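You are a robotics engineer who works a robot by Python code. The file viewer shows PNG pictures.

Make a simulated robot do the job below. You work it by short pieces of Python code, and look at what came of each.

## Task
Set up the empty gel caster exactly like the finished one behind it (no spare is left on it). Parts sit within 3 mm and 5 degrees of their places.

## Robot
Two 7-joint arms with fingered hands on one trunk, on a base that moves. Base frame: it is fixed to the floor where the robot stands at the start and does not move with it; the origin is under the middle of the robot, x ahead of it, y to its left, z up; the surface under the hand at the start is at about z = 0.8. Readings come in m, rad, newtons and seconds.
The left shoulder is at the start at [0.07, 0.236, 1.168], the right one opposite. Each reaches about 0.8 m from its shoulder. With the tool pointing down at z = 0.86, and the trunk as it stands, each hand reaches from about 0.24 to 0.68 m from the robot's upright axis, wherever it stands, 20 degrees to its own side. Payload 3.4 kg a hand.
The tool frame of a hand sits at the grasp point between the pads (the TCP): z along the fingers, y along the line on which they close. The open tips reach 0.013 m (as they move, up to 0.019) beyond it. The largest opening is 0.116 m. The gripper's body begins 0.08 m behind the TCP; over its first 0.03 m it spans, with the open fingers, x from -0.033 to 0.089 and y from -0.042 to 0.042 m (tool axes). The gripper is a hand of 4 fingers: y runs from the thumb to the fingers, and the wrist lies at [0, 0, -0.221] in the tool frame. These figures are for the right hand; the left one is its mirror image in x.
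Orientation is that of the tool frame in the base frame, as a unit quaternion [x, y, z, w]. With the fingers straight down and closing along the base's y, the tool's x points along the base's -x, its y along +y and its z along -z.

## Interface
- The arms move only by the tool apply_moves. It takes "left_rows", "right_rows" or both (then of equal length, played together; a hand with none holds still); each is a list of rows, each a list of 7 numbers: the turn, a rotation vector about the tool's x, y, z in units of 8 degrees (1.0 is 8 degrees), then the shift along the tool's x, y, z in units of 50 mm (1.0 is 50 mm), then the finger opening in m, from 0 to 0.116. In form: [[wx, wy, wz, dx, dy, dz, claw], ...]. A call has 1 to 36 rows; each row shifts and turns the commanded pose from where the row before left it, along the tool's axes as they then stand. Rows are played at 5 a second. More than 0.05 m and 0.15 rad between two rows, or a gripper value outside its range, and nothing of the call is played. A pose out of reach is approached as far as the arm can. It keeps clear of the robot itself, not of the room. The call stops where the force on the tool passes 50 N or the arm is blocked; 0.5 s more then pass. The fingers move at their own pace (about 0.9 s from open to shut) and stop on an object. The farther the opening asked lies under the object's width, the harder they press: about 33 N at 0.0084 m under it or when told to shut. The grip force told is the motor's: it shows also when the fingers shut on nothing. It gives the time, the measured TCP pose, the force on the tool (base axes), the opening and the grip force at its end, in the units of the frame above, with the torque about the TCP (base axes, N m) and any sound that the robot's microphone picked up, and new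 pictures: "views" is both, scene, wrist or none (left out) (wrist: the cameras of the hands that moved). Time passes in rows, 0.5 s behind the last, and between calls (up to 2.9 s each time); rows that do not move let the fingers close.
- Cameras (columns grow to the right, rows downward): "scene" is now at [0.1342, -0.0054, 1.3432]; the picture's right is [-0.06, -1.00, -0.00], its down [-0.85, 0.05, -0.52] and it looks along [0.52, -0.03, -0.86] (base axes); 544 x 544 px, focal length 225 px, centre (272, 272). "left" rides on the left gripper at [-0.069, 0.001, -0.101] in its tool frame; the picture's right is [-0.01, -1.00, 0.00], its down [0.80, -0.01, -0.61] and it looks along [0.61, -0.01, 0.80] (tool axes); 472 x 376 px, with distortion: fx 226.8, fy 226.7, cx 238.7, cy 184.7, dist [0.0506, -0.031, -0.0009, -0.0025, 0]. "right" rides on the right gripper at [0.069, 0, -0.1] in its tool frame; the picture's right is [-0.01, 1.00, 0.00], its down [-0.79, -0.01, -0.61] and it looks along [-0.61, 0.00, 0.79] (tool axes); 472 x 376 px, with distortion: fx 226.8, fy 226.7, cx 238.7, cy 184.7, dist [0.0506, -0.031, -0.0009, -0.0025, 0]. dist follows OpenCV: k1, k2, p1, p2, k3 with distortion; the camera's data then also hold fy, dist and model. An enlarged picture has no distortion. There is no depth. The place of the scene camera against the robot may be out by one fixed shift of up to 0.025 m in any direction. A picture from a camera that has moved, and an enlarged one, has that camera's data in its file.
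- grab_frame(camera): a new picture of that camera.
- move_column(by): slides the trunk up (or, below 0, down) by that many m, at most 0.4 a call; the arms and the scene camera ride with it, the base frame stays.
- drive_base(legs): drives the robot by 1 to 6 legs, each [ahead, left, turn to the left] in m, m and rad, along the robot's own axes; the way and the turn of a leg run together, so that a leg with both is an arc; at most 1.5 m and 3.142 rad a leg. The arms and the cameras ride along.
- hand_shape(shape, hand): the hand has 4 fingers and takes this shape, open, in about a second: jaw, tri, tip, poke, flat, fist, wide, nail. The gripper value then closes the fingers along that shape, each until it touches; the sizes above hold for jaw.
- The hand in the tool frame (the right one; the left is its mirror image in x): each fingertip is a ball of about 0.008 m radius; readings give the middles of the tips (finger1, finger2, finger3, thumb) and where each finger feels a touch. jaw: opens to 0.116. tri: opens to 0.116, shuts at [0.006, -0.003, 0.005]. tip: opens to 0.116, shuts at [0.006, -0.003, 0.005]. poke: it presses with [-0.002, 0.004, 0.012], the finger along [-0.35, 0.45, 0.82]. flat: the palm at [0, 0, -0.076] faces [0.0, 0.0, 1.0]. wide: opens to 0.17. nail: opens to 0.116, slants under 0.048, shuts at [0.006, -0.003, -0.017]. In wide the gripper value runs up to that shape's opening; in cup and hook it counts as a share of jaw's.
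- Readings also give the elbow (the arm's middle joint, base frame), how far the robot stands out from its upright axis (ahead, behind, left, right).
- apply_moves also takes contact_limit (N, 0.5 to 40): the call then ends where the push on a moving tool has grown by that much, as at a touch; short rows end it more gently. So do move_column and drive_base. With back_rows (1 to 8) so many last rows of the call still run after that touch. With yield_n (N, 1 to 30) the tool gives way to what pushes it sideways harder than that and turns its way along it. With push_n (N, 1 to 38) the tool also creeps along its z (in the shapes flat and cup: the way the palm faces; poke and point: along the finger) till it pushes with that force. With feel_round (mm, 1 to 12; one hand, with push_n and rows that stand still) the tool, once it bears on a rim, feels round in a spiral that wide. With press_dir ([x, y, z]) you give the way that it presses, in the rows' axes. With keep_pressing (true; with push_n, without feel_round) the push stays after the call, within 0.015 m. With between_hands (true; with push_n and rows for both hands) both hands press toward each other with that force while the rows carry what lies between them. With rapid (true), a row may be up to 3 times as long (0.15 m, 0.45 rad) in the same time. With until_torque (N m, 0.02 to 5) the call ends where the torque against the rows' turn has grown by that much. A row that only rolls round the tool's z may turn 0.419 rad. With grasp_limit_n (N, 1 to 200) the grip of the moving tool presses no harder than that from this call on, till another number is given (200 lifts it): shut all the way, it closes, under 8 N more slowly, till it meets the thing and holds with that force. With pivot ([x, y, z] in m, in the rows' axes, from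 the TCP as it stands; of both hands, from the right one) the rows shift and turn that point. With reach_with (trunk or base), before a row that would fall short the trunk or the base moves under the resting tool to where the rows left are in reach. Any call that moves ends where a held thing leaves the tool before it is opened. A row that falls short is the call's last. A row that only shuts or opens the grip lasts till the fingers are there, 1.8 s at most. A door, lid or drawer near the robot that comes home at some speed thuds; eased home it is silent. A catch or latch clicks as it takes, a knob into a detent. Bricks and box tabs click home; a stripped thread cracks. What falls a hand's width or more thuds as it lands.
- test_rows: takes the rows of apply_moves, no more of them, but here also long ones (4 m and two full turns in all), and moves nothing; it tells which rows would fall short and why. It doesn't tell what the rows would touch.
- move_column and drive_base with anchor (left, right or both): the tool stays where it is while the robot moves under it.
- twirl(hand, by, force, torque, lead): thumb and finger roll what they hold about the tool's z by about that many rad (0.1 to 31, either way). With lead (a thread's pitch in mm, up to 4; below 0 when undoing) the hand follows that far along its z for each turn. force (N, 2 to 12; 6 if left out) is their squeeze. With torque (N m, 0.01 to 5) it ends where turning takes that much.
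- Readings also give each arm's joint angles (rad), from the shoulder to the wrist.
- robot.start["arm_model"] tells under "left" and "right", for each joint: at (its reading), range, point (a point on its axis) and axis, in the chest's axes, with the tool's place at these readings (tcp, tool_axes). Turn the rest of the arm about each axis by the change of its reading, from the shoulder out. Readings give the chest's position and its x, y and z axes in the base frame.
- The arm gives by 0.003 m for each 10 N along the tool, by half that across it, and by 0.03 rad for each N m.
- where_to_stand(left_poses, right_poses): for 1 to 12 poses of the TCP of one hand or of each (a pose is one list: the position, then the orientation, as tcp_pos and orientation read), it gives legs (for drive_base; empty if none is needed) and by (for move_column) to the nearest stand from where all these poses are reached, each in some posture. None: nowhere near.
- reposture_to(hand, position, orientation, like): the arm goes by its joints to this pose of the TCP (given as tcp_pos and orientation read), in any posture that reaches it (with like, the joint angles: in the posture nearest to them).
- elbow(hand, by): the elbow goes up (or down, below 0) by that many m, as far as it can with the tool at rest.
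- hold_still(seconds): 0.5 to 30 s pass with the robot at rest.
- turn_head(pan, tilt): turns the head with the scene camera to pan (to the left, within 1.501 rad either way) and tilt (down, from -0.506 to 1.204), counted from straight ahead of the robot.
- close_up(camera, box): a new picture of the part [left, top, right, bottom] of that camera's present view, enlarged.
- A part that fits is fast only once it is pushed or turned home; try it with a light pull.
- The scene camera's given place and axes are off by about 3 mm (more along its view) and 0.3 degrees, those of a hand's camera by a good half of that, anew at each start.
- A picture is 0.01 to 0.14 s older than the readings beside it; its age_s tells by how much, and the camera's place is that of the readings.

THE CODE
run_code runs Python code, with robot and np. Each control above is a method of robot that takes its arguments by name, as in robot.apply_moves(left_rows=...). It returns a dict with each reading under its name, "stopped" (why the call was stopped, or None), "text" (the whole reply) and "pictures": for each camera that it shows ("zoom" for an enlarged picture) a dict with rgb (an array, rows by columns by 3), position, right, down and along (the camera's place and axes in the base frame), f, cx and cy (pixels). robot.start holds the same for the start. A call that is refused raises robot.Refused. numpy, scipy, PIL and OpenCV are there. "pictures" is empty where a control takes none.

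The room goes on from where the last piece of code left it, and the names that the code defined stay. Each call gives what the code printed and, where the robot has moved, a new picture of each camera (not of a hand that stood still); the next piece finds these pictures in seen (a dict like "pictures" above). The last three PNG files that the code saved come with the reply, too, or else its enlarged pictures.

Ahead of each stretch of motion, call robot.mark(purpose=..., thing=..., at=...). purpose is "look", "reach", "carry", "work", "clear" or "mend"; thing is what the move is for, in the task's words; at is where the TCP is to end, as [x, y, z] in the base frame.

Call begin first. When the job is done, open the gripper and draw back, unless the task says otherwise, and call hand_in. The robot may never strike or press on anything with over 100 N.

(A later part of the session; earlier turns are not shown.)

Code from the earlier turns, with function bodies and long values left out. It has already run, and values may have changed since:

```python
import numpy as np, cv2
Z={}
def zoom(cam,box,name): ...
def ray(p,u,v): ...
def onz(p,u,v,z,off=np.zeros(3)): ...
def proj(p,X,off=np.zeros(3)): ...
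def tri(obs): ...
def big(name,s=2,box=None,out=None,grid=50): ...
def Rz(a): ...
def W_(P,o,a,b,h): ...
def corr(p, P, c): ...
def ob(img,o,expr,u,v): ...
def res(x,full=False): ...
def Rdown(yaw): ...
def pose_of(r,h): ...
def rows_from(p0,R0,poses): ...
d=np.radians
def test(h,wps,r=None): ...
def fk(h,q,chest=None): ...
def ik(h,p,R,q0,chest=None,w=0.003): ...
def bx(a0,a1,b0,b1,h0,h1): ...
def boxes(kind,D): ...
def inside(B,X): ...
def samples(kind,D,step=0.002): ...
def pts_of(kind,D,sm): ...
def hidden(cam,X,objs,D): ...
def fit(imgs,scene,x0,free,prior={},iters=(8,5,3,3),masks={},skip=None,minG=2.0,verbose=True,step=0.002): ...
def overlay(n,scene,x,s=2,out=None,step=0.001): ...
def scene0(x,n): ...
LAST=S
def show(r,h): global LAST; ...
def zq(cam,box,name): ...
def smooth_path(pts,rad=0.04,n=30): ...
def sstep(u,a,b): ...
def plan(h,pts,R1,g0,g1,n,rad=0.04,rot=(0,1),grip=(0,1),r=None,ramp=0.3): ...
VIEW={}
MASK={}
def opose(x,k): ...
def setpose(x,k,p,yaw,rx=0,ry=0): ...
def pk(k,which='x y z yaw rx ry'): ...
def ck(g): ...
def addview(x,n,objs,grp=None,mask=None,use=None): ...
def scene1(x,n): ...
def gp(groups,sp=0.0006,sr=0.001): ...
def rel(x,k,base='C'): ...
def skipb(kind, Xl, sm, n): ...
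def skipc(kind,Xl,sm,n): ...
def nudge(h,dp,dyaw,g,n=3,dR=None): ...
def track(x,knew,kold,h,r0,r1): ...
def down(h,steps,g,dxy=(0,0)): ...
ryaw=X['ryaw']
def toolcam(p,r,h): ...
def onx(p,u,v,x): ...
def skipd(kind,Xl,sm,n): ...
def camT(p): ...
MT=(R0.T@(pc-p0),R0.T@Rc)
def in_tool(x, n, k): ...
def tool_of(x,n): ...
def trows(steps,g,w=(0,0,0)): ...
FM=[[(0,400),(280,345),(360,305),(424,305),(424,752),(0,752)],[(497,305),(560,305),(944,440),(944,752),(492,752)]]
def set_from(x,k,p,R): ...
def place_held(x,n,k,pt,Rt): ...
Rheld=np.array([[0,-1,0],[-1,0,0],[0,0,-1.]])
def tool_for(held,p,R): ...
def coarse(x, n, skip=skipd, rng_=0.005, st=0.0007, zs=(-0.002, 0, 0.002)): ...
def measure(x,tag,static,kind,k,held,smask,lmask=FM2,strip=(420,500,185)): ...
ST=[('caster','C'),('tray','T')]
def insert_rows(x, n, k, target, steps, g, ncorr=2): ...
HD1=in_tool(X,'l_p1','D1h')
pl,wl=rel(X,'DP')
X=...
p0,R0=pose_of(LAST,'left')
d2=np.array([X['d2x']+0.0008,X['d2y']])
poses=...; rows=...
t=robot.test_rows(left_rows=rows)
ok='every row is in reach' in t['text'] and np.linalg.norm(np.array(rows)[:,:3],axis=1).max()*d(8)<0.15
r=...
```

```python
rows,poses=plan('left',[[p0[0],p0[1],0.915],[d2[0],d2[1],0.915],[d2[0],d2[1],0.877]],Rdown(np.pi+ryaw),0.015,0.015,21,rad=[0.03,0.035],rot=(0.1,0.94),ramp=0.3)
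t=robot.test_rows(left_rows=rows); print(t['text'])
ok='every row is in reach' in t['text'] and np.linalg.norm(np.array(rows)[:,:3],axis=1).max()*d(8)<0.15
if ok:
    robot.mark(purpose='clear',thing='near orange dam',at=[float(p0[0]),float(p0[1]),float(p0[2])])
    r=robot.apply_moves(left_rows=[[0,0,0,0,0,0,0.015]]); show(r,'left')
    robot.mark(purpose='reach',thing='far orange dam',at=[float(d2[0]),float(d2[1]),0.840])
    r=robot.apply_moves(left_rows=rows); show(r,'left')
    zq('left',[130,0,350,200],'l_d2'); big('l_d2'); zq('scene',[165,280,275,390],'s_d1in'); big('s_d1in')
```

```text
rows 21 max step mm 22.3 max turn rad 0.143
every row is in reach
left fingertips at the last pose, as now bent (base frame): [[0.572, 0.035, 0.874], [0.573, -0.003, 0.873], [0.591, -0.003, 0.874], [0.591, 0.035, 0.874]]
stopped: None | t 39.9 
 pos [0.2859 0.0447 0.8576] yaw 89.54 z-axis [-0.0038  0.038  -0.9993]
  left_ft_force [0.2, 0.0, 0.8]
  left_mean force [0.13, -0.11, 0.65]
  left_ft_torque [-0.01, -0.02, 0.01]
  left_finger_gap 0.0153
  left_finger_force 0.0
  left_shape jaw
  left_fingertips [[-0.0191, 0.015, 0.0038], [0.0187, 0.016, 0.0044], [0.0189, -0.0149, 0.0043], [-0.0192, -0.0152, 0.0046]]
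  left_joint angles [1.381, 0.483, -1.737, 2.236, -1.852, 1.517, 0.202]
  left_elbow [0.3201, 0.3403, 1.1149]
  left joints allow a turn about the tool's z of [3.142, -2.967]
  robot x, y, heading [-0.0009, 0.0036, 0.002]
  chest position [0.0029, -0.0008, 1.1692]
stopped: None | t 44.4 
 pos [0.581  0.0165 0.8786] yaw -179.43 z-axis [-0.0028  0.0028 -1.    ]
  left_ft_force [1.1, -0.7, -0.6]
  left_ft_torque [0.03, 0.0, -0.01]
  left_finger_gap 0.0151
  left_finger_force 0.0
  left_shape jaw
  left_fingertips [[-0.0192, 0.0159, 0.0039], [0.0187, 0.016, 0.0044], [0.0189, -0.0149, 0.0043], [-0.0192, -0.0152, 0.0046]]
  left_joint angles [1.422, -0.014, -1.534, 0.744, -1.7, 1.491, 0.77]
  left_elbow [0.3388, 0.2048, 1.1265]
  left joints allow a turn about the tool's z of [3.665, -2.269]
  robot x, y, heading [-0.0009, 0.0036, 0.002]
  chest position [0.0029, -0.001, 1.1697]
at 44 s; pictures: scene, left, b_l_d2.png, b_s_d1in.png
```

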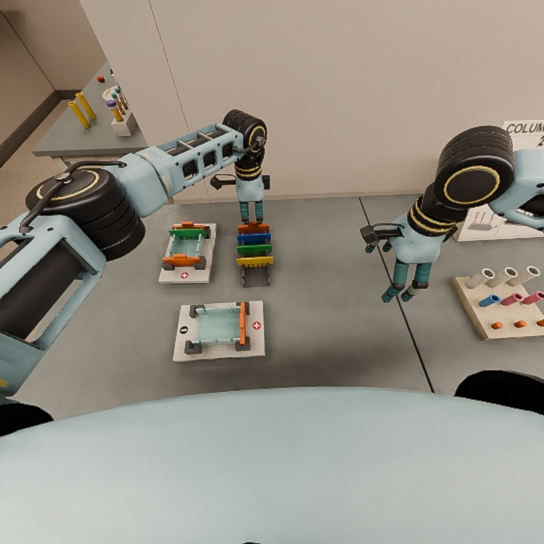

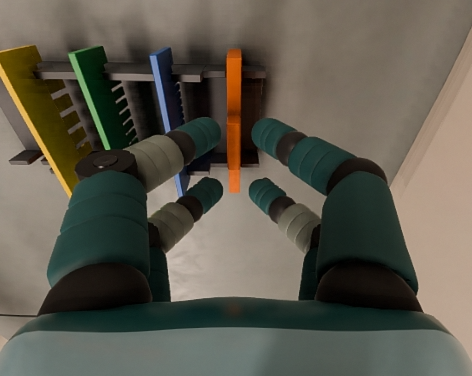

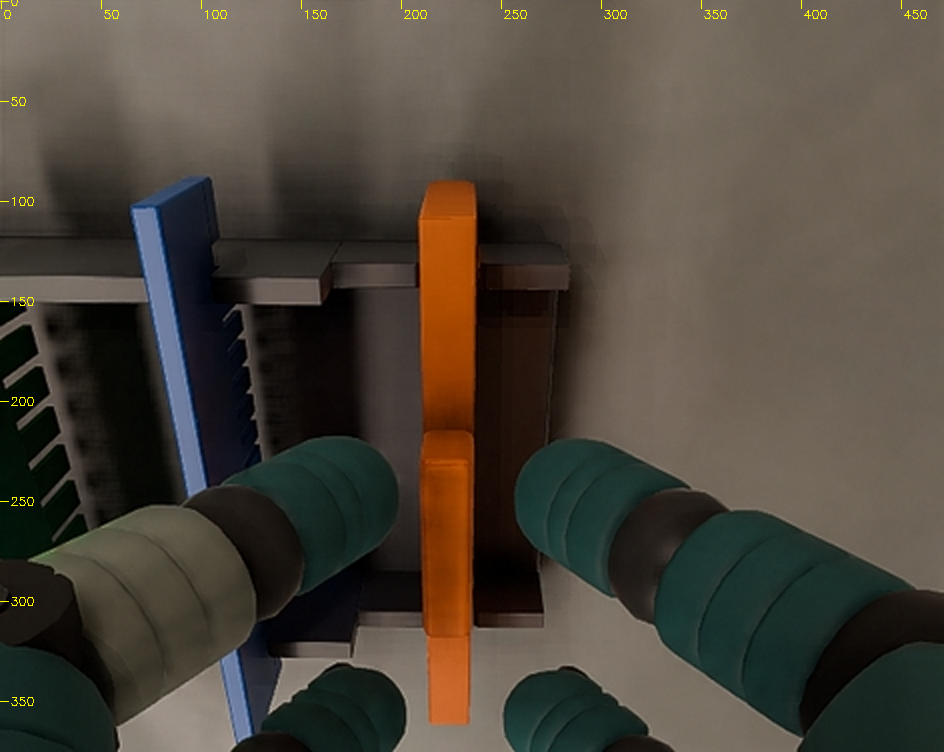

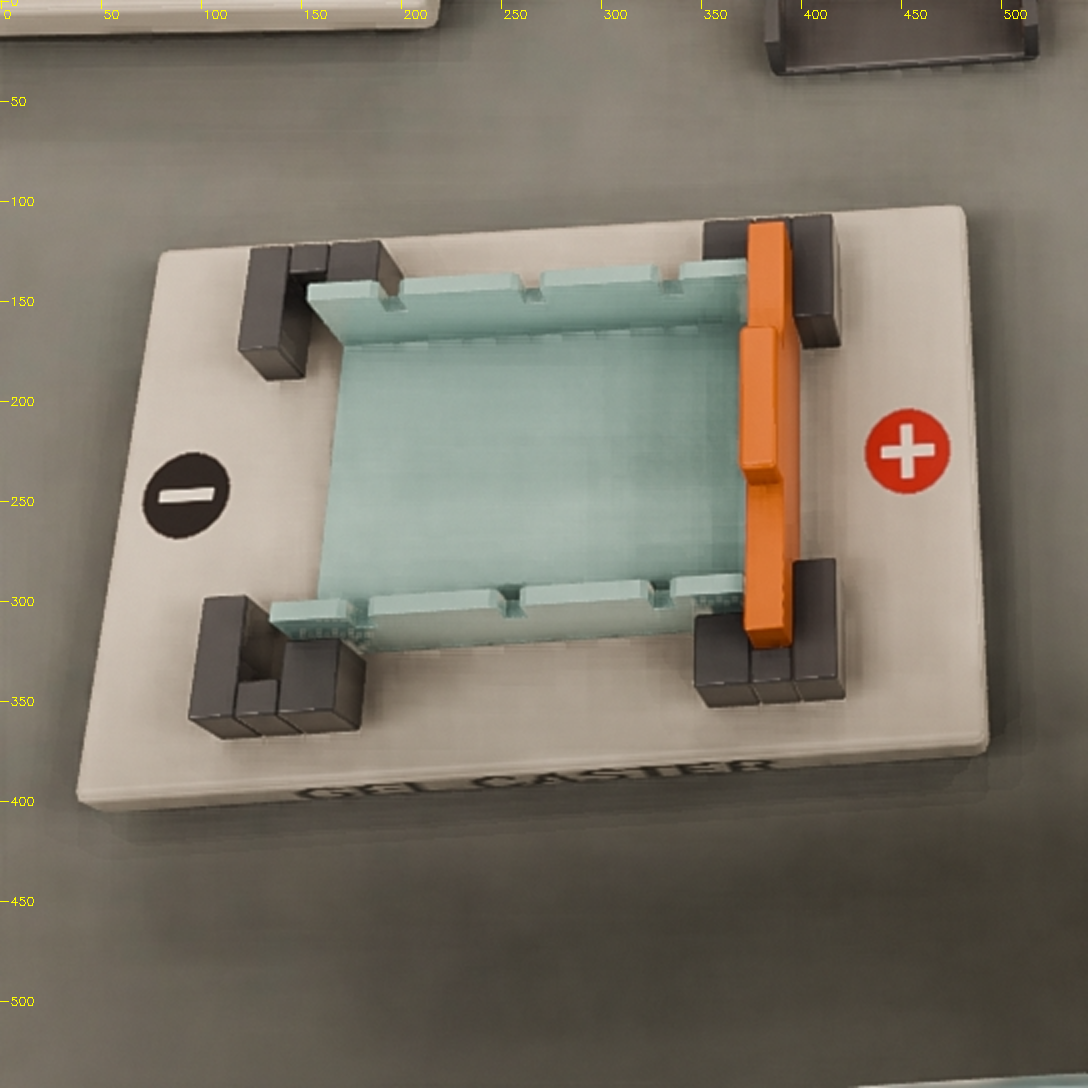

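```python
addview(X,'l_d2',[('dam','D2')],mask=[[(0,540),(170,490),(300,425),(400,440),(405,540),(250,640),(412,660),(412,752),(0,752)],[(510,430),(640,430),(944,600),(944,752),(500,752),(500,660),(620,640),(510,540)]])
place_held(X,'l_d2','D2',np.array([-0.002,0.003,0.0718]),Rheld)
X=fit(['l_d2'],scene1,X,pk('D2','x y z yaw'),{},iters=(6,4,3),masks=MASK,skip=skipd,step=0.0015)
p,R=in_tool(X,'l_d2','D2'); top=(p+R@[0,0,X['dH']])*1000; print('top in tool',top.round(1),R.round(4)); overlay('l_d2',scene1,X)
dx,dy,dz=top[0]+0.3,top[1]-1.7,top[2]+2.2
print(dx,dy,dz)
if abs(dx)<4 and abs(dy)<3 and 35<dz<41:
    rest=dz-9
    rows=trows([(dx*.65,dy*.65,4),(dx*.35,dy*.35,5)]+[(0,0,rest/6)]*6,0.015)
    r=robot.apply_moves(left_rows=rows,contact_limit=4); show(r,'left')
    if r['stopped'] is None:
        r=robot.apply_moves(left_rows=[[0,0,0,0,0,0,0.0]],grasp_limit_n=14); show(r,'left')
    zq('left',[130,20,350,250],'l_d2g')
    addview(X,'l_d2g',[('dam','D2g')],mask=FM); place_held(X,'l_d2g','D2g',np.array([-0.0003,0.001,0.0338]),Rheld)
    X=fit(['l_d2g'],scene1,X,pk('D2g','x y z yaw ry'),{},iters=(8,5,4,3),masks=MASK,skip=skipd,step=0.0015)
    HD2=in_tool(X,'l_d2g','D2g'); p,R=HD2; print('dam bottom in tool',(p*1000).round(1),'top',((p+R@[0,0,X['dH']])*1000).round(1),'\n',R.round(4)); overlay('l_d2g',scene1,X)
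```

```text
Traceback (most recent call last):
  File "code28", line 5, in place_held
    p,R=tool_of(x,n); set_from(x,k,p+R@pt,R@Rt)
        ~~~~~~~^^^^^
  File "code25", line 13, in tool_of
    cam=scene1(x,n)[0]; pc,Rc=camT(cam)
        ~~~~~~^^^^^
  File "code18", line 13, in scene1
    return cam,[(kind,*opose(x,k)) for kind,k in objs],{k:x[k] for k in D},(range(len(objs)) if use is None else use)
                       ~~~~~^^^^^
  File "code18", line 3, in opose
    def opose(x,k): return np.array([x[k+'.x'],x[k+'.y'],x[k+'.z']]), Rot.from_rotvec([x[k+'.rx'],x[k+'.ry'],0]).as_matrix()@Rz(x[k+'.yaw'])
                                     ~^^^^^^^^
KeyError: 'D2.x'
at 44 s; pictures: none, as the robot has not moved
```

```python
def tool_of(x,n):
    cam=corr(corr(Z[n],x,n[0]),x,VIEW[n][1]); pc,Rc=camT(cam)
    pm,Rm=camT(corr(dict(position=MT[0],right=MT[1][:,0],down=MT[1][:,1],along=MT[1][:,2]),x,'l'))
    Rt=Rc@Rm.T; return pc-Rt@pm,Rt
place_held(X,'l_d2','D2',np.array([-0.002,0.003,0.0718]),Rheld)
X=fit(['l_d2'],scene1,X,pk('D2','x y z yaw'),{},iters=(6,4,3),masks=MASK,skip=skipd,step=0.0015)
p,R=in_tool(X,'l_d2','D2'); top=(p+R@[0,0,X['dH']])*1000; print('top in tool',top.round(1),R.round(4)); overlay('l_d2',scene1,X)
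dx,dy,dz=top[0]+0.3,top[1]-1.7,top[2]+2.2
print(dx,dy,dz)
if abs(dx)<4 and abs(dy)<3 and 35<dz<41:
    rest=dz-9
    rows=trows([(dx*.65,dy*.65,4),(dx*.35,dy*.35,5)]+[(0,0,rest/6)]*6,0.015)
    r=robot.apply_moves(left_rows=rows,contact_limit=4); show(r,'left')
    if r['stopped'] is None:
        r=robot.apply_moves(left_rows=[[0,0,0,0,0,0,0.0]],grasp_limit_n=14); show(r,'left')
    zq('left',[130,20,350,250],'l_d2g')
    addview(X,'l_d2g',[('dam','D2g')],mask=FM); place_held(X,'l_d2g','D2g',np.array([-0.0003,0.001,0.0338]),Rheld)
    X=fit(['l_d2g'],scene1,X,pk('D2g','x y z yaw ry'),{},iters=(8,5,4,3),masks=MASK,skip=skipd,step=0.0015)
    HD2=in_tool(X,'l_d2g','D2g'); p,R=HD2; print('dam bottom in tool',(p*1000).round(1),'top',((p+R@[0,0,X['dH']])*1000).round(1),'\n',R.round(4)); overlay('l_d2g',scene1,X)
```

```text
n 156 median |r| 0.21 in1px 0.97
D2.x=577.87(0.05) D2.y=16.50(0.18) D2.z=808.02(0.43) D2.yaw=8.76(1.58)
top in tool [-2.2  3.1 36.2] [[-0.0013 -1.     -0.    ]
 [-1.      0.0013 -0.    ]
 [ 0.      0.     -1.    ]]
-1.9303971871120813 1.393378690224971 38.406091726456204
stopped: None | t 46.6 
 pos [0.5798 0.0178 0.8394] yaw -179.51 z-axis [-0.      0.0028 -1.    ]
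  left_ft_force [-0.8, -0.5, -0.5]
  left_ft_torque [0.0, 0.03, 0.0]
  left_finger_gap 0.0151
  left_finger_force 0.0
  left_shape jaw
  left_fingertips [[-0.0192, 0.0159, 0.0039], [0.0187, 0.016, 0.0044], [0.0189, -0.0149, 0.0043], [-0.0192, -0.0152, 0.0046]]
  left_joint angles [1.36, -0.033, -1.56, 0.693, -1.723, 1.421, 0.744]
  left_elbow [0.3369, 0.1986, 1.1096]
  left joints allow a turn about the tool's z of [3.665, -2.269]
  robot x, y, heading [-0.0009, 0.0036, 0.002]
  chest position [0.0029, -0.001, 1.1697]
stopped: None | t 47.7 
 pos [0.5796 0.0179 0.8391] yaw -179.51 z-axis [-0.0028  0.0028 -1.    ]
  left_ft_force [0.1, 0.1, -1.0]
  left_mean force [-0.26, -0.01, -0.05]
  left_ft_torque [0.02, 0.01, 0.0]
  left_finger_gap 0.0042
  left_finger_force 13.8
  left_shape jaw
  left_fingertips [[-0.0188, 0.0103, 0.0042], [0.0185, 0.0091, 0.0052], [0.0189, -0.0094, 0.0044], [-0.0196, -0.0095, 0.0039]]
  left_touch [[-0.0188, 0.0046, 0.004], [0.0181, 0.0041, 0.0055], [0.0187, -0.004, 0.0031], [-0.0184, -0.0032, 0.0037]]
  left_joint angles [1.358, -0.033, -1.56, 0.693, -1.723, 1.421, 0.744]
  left_elbow [0.3361, 0.2007, 1.1133]
  left joints allow a turn about the tool's z of [3.665, -2.269]
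  robot x, y, heading [-0.0009, 0.0036, 0.002]
  chest position [0.0029, -0.001, 1.1697]
n 178 median |r| 0.15 in1px 0.94
D2g.x=579.98(0.15) D2g.y=16.98(0.18) D2g.z=809.14(0.30) D2g.yaw=23.17(1.84) D2g.ry=-2.70(3.36)
dam bottom in tool [ 0.3  1.5 32.2] top [ 0.3  1.7 -3.8] 
 [[-1.660e-02 -9.999e-01 -0.000e+00]
 [-9.998e-01  1.660e-02  5.400e-03]
 [-5.400e-03  1.000e-04 -1.000e+00]]
at 48 s; pictures: scene, left, o_l_d2.png, o_l_d2g.png
```

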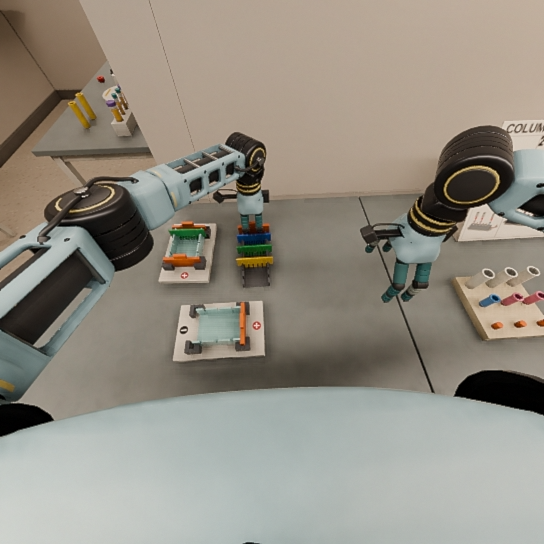

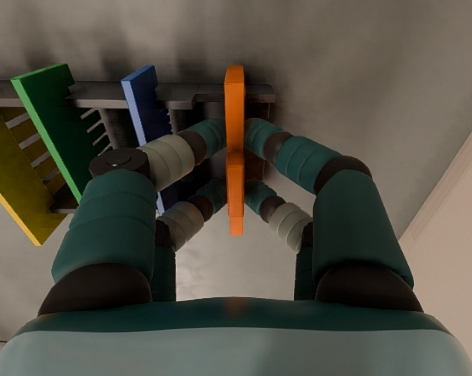

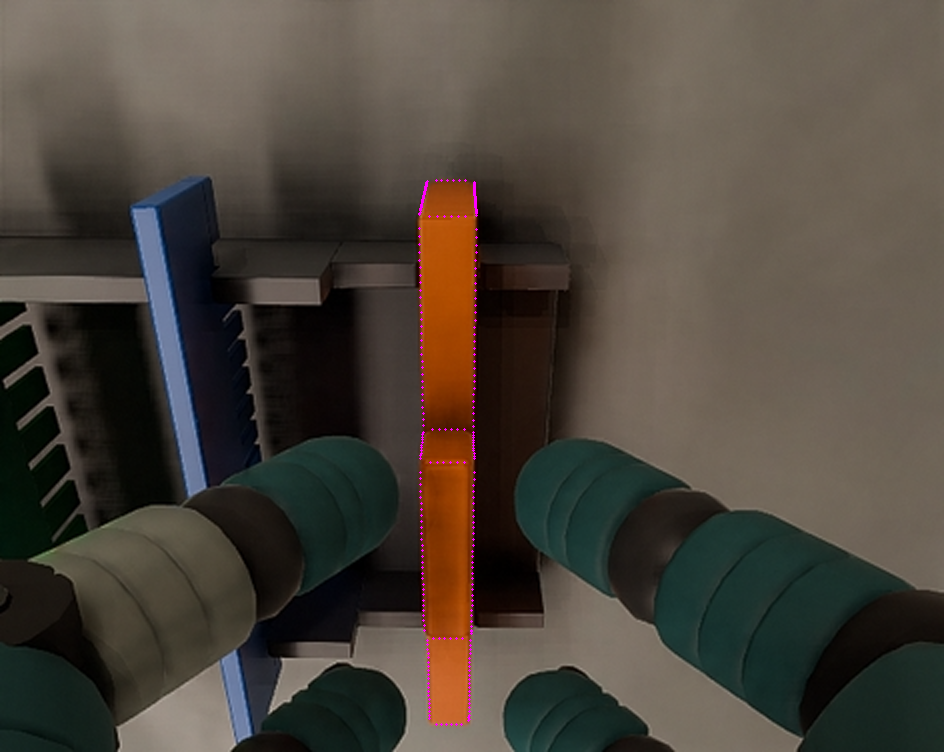

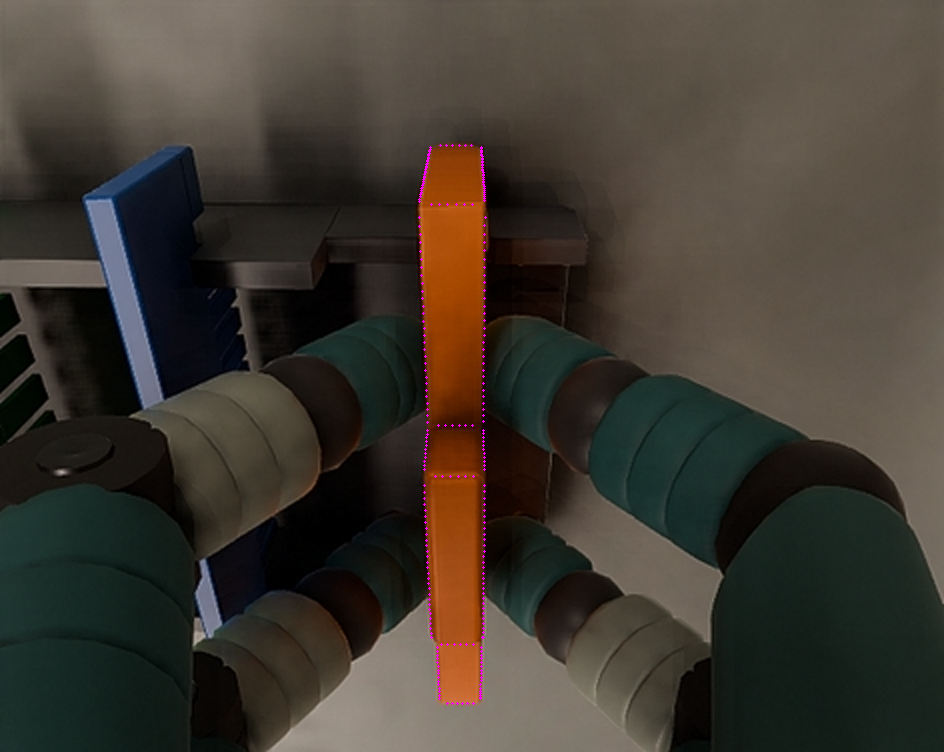

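```python
c,Rc=opose(X,'C')
pt,Rt=tool_for(HD2,c+Rc@[-0.0549,0,0.041],Rc); print(pt)
p0,R0=pose_of(LAST,'left')
rows,poses=plan('left',[[p0[0],p0[1],0.92],[0.40,0.08,0.92],[pt[0]+0.02,pt[1]-0.01,0.906],pt],Rt,0,0,24,rad=[0.035,0.06,0.03],rot=(0.15,1.0),ramp=0.3)
print(np.array([q[0] for q in poses]).round(3))
t=robot.test_rows(left_rows=rows); print(t['text'])
print(ik('left',pt,Rt,np.array([1.4,0.9,-1.6,2.3,-1.7,1.5,0.4])))
```

```text
[0.28645715 0.15323864 0.89512683]
rows 24 max step mm 21.0 max turn rad 0.125
[[0.58  0.018 0.841]
 [0.58  0.018 0.848]
 [0.58  0.018 0.859]
 [0.58  0.018 0.874]
 [0.579 0.018 0.891]
 [0.573 0.02  0.909]
 [0.556 0.026 0.919]
 [0.536 0.033 0.92 ]
 [0.517 0.04  0.92 ]
 [0.497 0.047 0.92 ]
 [0.477 0.053 0.92 ]
 [0.457 0.06  0.92 ]
 [0.437 0.068 0.92 ]
 [0.418 0.076 0.919]
 [0.399 0.085 0.918]
 [0.38  0.095 0.916]
 [0.362 0.106 0.914]
 [0.345 0.117 0.912]
 [0.329 0.128 0.909]
 [0.315 0.137 0.906]
 [0.303 0.144 0.903]
 [0.294 0.149 0.899]
 [0.288 0.152 0.896]
 [0.286 0.153 0.895]]
every row is in reach
left fingertips at the last pose, as now bent (base frame): [[0.305, 0.163, 0.891], [0.267, 0.163, 0.89], [0.267, 0.145, 0.891], [0.305, 0.144, 0.891]]
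(array([ 1.4378628 ,  0.98378925, -1.66387702,  2.46327   , -1.7521606 ,
        1.51852975, -0.09890803]), np.float64(0.007395231657832991))
at 48 s; pictures: scene
```

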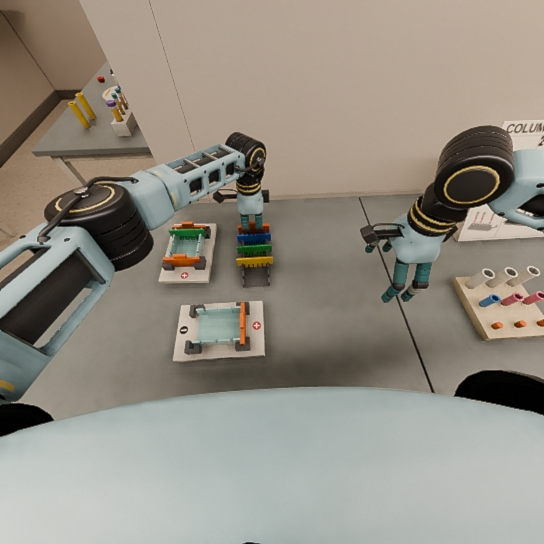

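```python
robot.mark(purpose='carry',thing='far orange dam',at=[float(pt[0]),float(pt[1]),0.857])
r=robot.move_column(by=0.05); show(r,'left')
p0,R0=pose_of(LAST,'left')
rows,poses=plan('left',[[p0[0]-0.015,p0[1]+0.004,0.92],[0.40,0.08,0.92],[pt[0]+0.02,pt[1]-0.01,0.906],pt],Rt,0,0,19,rad=[0.03,0.06,0.03],rot=(0.0,1.0),ramp=0.3)
t=robot.test_rows(left_rows=rows); print(t['text'])
if r['stopped'] is None and r['left_finger_force']>8 and p0[2]>0.884 and 'every row is in reach' in t['text'] and np.linalg.norm(np.array(rows)[:,:3],axis=1).max()*d(8)<0.15:
    r=robot.apply_moves(left_rows=rows); show(r,'left')
    zq('left',[90,0,390,245],'l_q1'); zq('scene',[165,285,265,385],'s_q1'); big('l_q1'); big('s_q1')
```

```text
stopped: None | t 49.1 
 pos [0.5793 0.018  0.8882] yaw -179.43 z-axis [-0.0028  0.0028 -1.    ]
  left_ft_force [0.1, -0.5, -0.8]
  left_ft_torque [0.02, -0.01, 0.0]
  left_finger_gap 0.0044
  left_finger_force 13.9
  left_shape jaw
  left_fingertips [[-0.0188, 0.0103, 0.0042], [0.0185, 0.0091, 0.0052], [0.0189, -0.0094, 0.0044], [-0.0196, -0.0095, 0.0039]]
  left_touch [[-0.0187, 0.0048, 0.0042], [0.018, 0.0046, 0.006], [0.0188, -0.0041, 0.004], [-0.0174, -0.0026, 0.0043]]
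  left_joint angles [1.368, -0.033, -1.578, 0.695, -1.702, 1.417, 0.745]
  left_elbow [0.3368, 0.1991, 1.1616]
  robot x, y, heading [-0.0009, 0.0036, 0.002]
  chest position [0.0034, -0.0011, 1.2178]
rows 19 max step mm 22.9 max turn rad 0.134
every row is in reach
left fingertips at the last pose, as now bent (base frame): [[0.306, 0.163, 0.892], [0.268, 0.163, 0.891], [0.268, 0.145, 0.892], [0.306, 0.144, 0.892]]
stopped: None | t 53.4 
 pos [0.2864 0.1526 0.8961] yaw 88.85 z-axis [-0.006   0.0041 -1.    ]
  left_ft_force [0.2, -0.5, -1.4]
  left_ft_torque [0.04, 0.01, -0.02]
  left_finger_gap 0.0043
  left_finger_force 14.5
  left_shape jaw
  left_fingertips [[-0.0188, 0.0103, 0.0042], [0.0185, 0.0091, 0.0052], [0.0189, -0.0094, 0.0044], [-0.0196, -0.0095, 0.0039]]
  left_touch [[-0.0188, 0.0045, 0.0037], [0.018, 0.0041, 0.004], [0.0193, -0.0036, 0.0034], [-0.0188, -0.0037, 0.004]]
  left_joint angles [1.367, 0.988, -1.792, 2.45, -1.946, 1.417, -0.084]
  left_elbow [0.2379, 0.4506, 1.1771]
  left joints allow a turn about the tool's z of [2.967, -3.142]
  robot x, y, heading [-0.0009, 0.0036, 0.002]
  chest position [0.0018, -0.0006, 1.2173]
at 53 s; pictures: scene, right, left, b_l_q1.png, b_s_q1.png
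```

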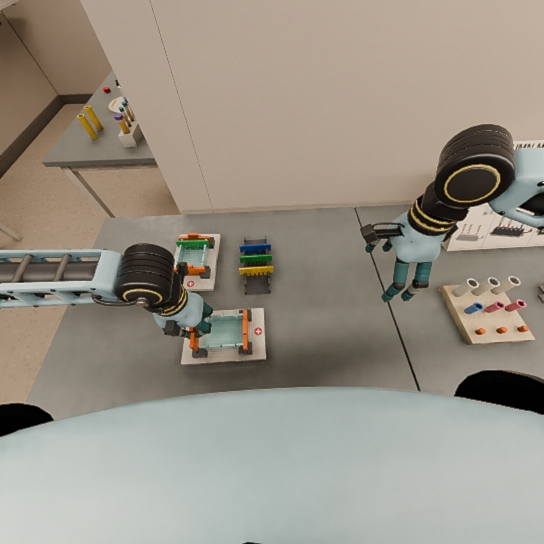

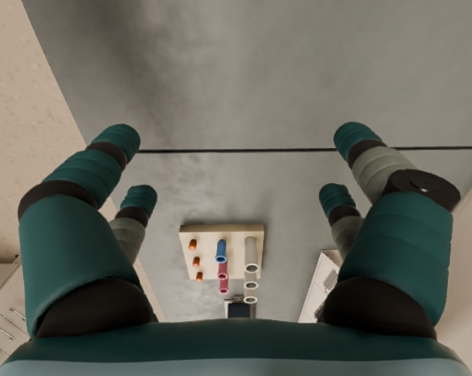

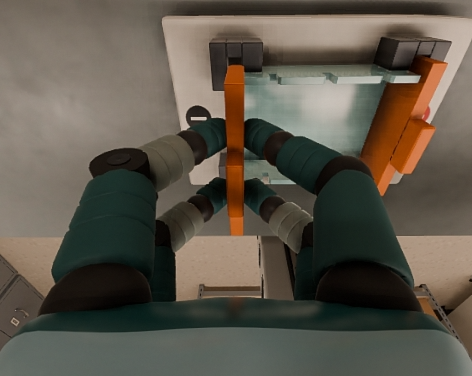

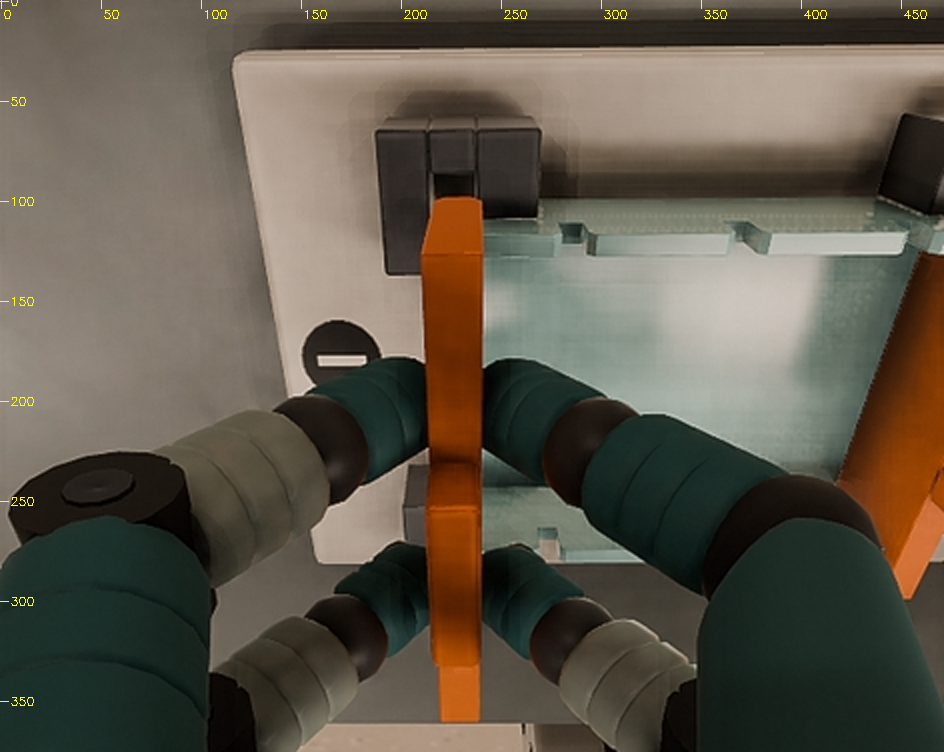

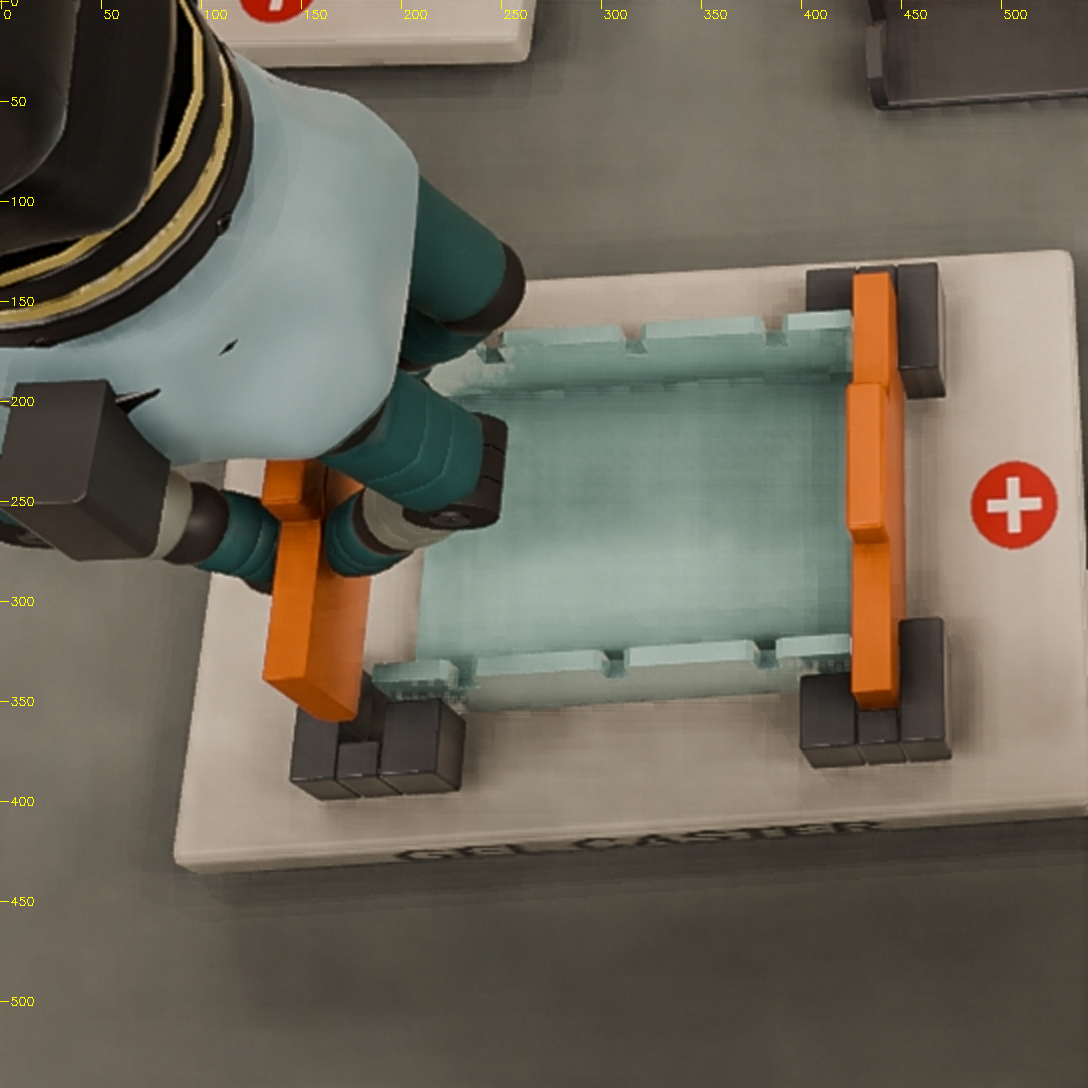

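```python
def skipd(kind,Xl,sm,n):
    if kind=='comb': return Xl[:,2]<-0.02
    if kind=='dam': return (Xl[:,2]<0.003)
    return skipc(kind,Xl,sm,n)
c,Rc=opose(X,'C'); set_from(X,'DP',c+Rc@[0.055,-0.0005,0.0027],Rc)
ST2=ST+[('dam','DP')]
addview(X,'s_d1in',ST2); coarse(X,'s_d1in')
X=fit(['s_d1in'],scene1,X,ck('s_d1in')+pk('DP','x y yaw rx'),gp(['s_d1in'],0.003,0.003),iters=(4,3,3),masks=MASK,skip=skipd,step=0.0015)
print('dam1',[(a*1000).round(2) for a in rel(X,'DP')])
FM3=[[(0,460),(150,425),(280,390),(380,345),(419,345),(419,752),(0,752),(0,560)],[(488,345),(560,345),(830,470),(944,640),(944,752),(486,752)]]
SQ=[[(0,0),(240,0),(430,150),(530,270),(510,420),(505,530),(420,550),(370,585),(322,570),(322,465),(265,465),(275,600),(190,575),(0,570)]]
X=measure(X,'q1',ST2,'dam','D2h',HD2,SQ,FM3,(415,492,190))
print(in_tool(X,'l_q1','D2h'))
```

```text
s_d1in coarse [-0.0001 -0.0001  0.    ] 4.66
n 1565 median |r| 0.25 in1px 0.92
s_d1in_x=0.63(0.60) s_d1in_y=0.13(0.57) s_d1in_z=0.08(0.27) s_d1in_rx=0.13(1.05) s_d1in_ry=-0.88(1.09) s_d1in_rz=0.93(0.57) DP.x=285.78(0.16) DP.y=45.39(0.26) DP.yaw=-1569.58(1.83) DP.rx=6.16(6.86)
dam1 [array([54.65, -0.34,  2.7 ]), array([0.  , 6.16, 1.69])]
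l_q1 coarse [-0.0001 -0.0001 -0.002 ] 4.47
hand cam only [array([-53.4,  -0.1,  43.1]), array([-13. ,  -7.2,   2.3])]
s_q1 coarse [-0.0001 -0.0001  0.    ] 4.34
n 1948 median |r| 0.29 in1px 0.88
l_q1_x=-0.45(0.26) l_q1_y=-1.36(0.27) l_q1_z=0.98(0.19) l_q1_rx=-4.52(1.69) l_q1_ry=2.99(1.37) l_q1_rz=-4.57(1.01) s_q1_x=0.38(0.63) s_q1_y=-0.39(0.65) s_q1_z=-0.14(0.29) s_q1_rx=-1.05(1.10) s_q1_ry=-0.39(1.09) s_q1_rz=0.47(0.60) D2h.x=285.94(0.19) D2h.y=153.72(0.14) D2h.z=864.75(0.26) D2h.yaw=-1568.88(1.70) D2h.rx=-10.19(3.72) D2h.ry=5.06(4.79)
in caster (mm, mrad) [array([-53.68,  -0.23,  42.81]), array([ -5.06, -10.19,   2.39])]
(array([0.00032236, 0.00122294, 0.03188217]), array([[-0.01650065, -0.99986276,  0.00147853],
       [-0.99976201,  0.01652006,  0.01424824],
       [-0.01427071, -0.00124308, -0.9998974 ]]))
at 53 s; pictures: o_l_q1.png, o_s_q1.png
```

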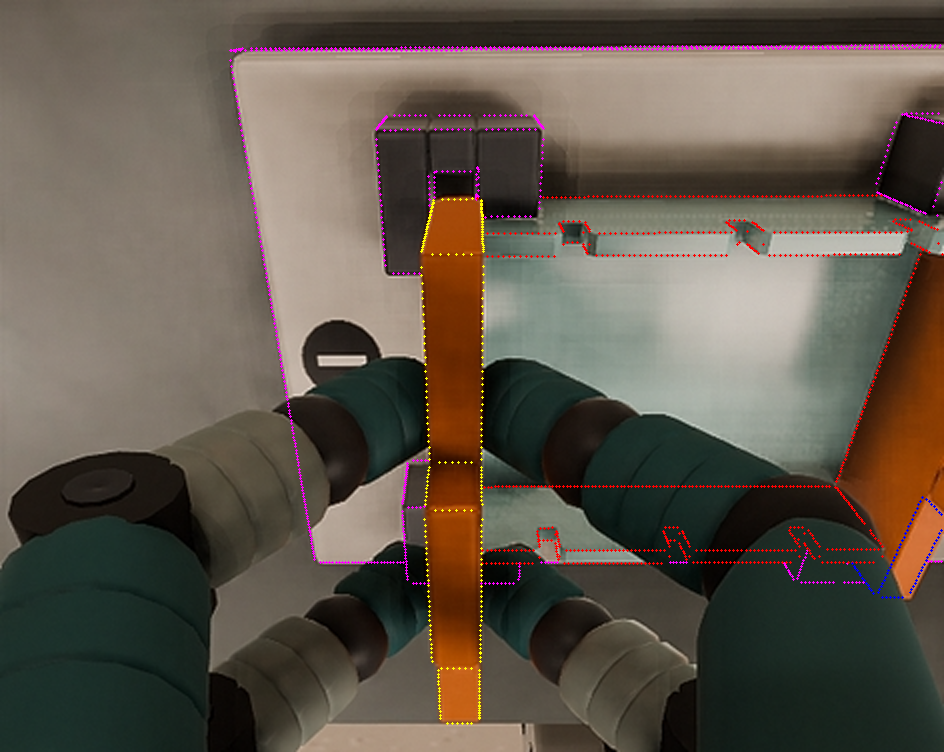

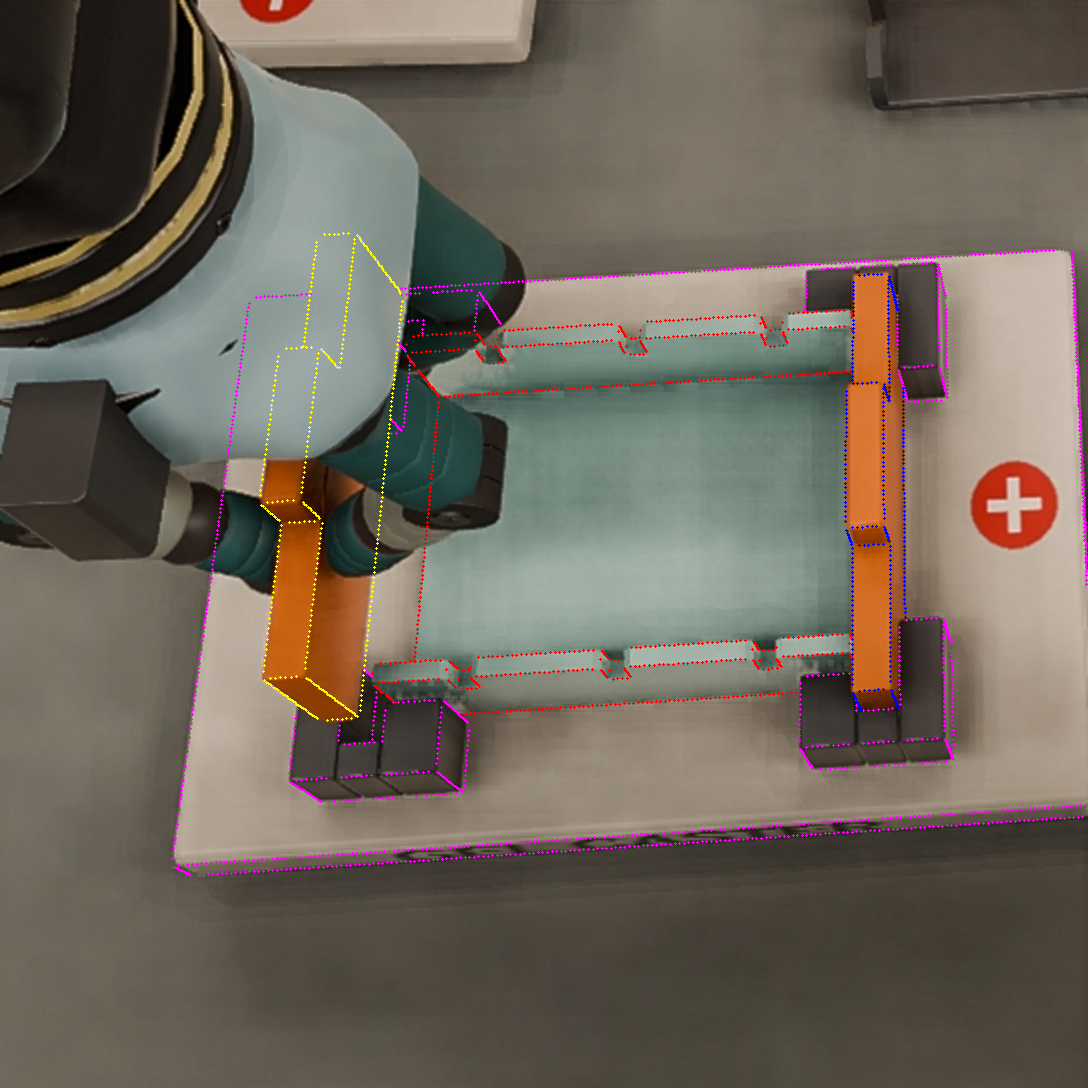

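```python
rows=insert_rows(X,'l_q1','D2h',(-0.0549,0.0002),[3,3]+[4]*7+[2.5]+[1.2]*6,0.0)
print(np.round(rows[:3],3)); HD2=in_tool(X,'l_q1','D2h')
r=robot.apply_moves(left_rows=rows,contact_limit=4); show(r,'left')
zq('left',[90,0,390,245],'l_q2'); zq('scene',[165,285,265,385],'s_q2')
X=measure(X,'q2',ST2,'dam','DM',HD2,[[(0,0),(300,0),(490,200),(580,330),(560,480),(555,590),(470,610),(410,640),(365,625),(365,530),(305,530),(315,650),(230,630),(0,630)]],FM3,(415,492,190))
```

```text
[[-0.037 -0.018  0.008 -0.003  0.009  0.06   0.   ]
 [-0.037 -0.018  0.008 -0.003  0.008  0.06   0.   ]
 [ 0.     0.     0.    -0.    -0.001  0.08   0.   ]]
stopped: stopped in row 15 (left hand): the force on the tool changed by as much as was asked; the commanded pose now lies on the row's line, as far along as the tool got | t 57.0 
 pos [0.2872 0.1538 0.8566] yaw 88.97 z-axis [ 0.0041  0.012  -0.9999]
  left_ft_force [0.1, 0.7, 1.1]
  left_ft_torque [-0.05, 0.0, 0.01]
  left_finger_gap 0.0044
  left_finger_force 13.5
  left_shape jaw
  left_fingertips [[-0.0188, 0.0103, 0.0042], [0.0185, 0.0091, 0.0052], [0.0189, -0.0094, 0.0044], [-0.0196, -0.0095, 0.0039]]
  left_touch [[-0.0189, 0.0033, 0.0039], [0.0181, 0.0039, 0.0041], [0.0185, -0.0041, 0.0039], [-0.0194, -0.0041, 0.0029]]
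  left_joint angles [1.295, 0.948, -1.873, 2.377, -2.079, 1.351, -0.073]
  left_elbow [0.2435, 0.443, 1.1626]
  left joints allow a turn about the tool's z of [3.142, -3.665]
  robot x, y, heading [-0.0009, 0.0036, 0.002]
  chest position [0.0014, 0.0002, 1.2199]
  stopped in row 15 (left hand) the force on the tool changed by as much as was asked; the commanded pose now lies on the row's line, as far along as the tool got
l_q2 coarse [-0.0008 -0.0001 -0.002 ] 4.03
hand cam only [array([-54.6,  -0.1,   3. ]), array([-7.6, 12.5,  2.7])]
s_q2 coarse [-0.0001 -0.0001  0.    ] 4.47
n 1822 median |r| 0.29 in1px 0.87
l_q2_x=0.64(0.21) l_q2_y=-1.71(0.21) l_q2_z=1.54(0.16) l_q2_rx=-9.02(1.76) l_q2_ry=-0.39(1.48) l_q2_rz=-6.07(1.09) s_q2_x=0.03(0.70) s_q2_y=-0.32(0.67) s_q2_z=-0.11(0.31) s_q2_rx=-0.85(1.13) s_q2_ry=0.09(1.20) s_q2_rz=0.00(0.63) DM.x=286.44(0.26) DM.y=154.83(0.20) DM.z=825.77(0.23) DM.yaw=-1570.77(1.72) DM.rx=12.41(5.17) DM.ry=4.00(5.74)
in caster (mm, mrad) [array([-54.79,   0.27,   3.83]), array([-4.  , 12.41,  0.5 ])]
at 57 s; pictures: scene, left, o_l_q2.png, o_s_q2.png
```

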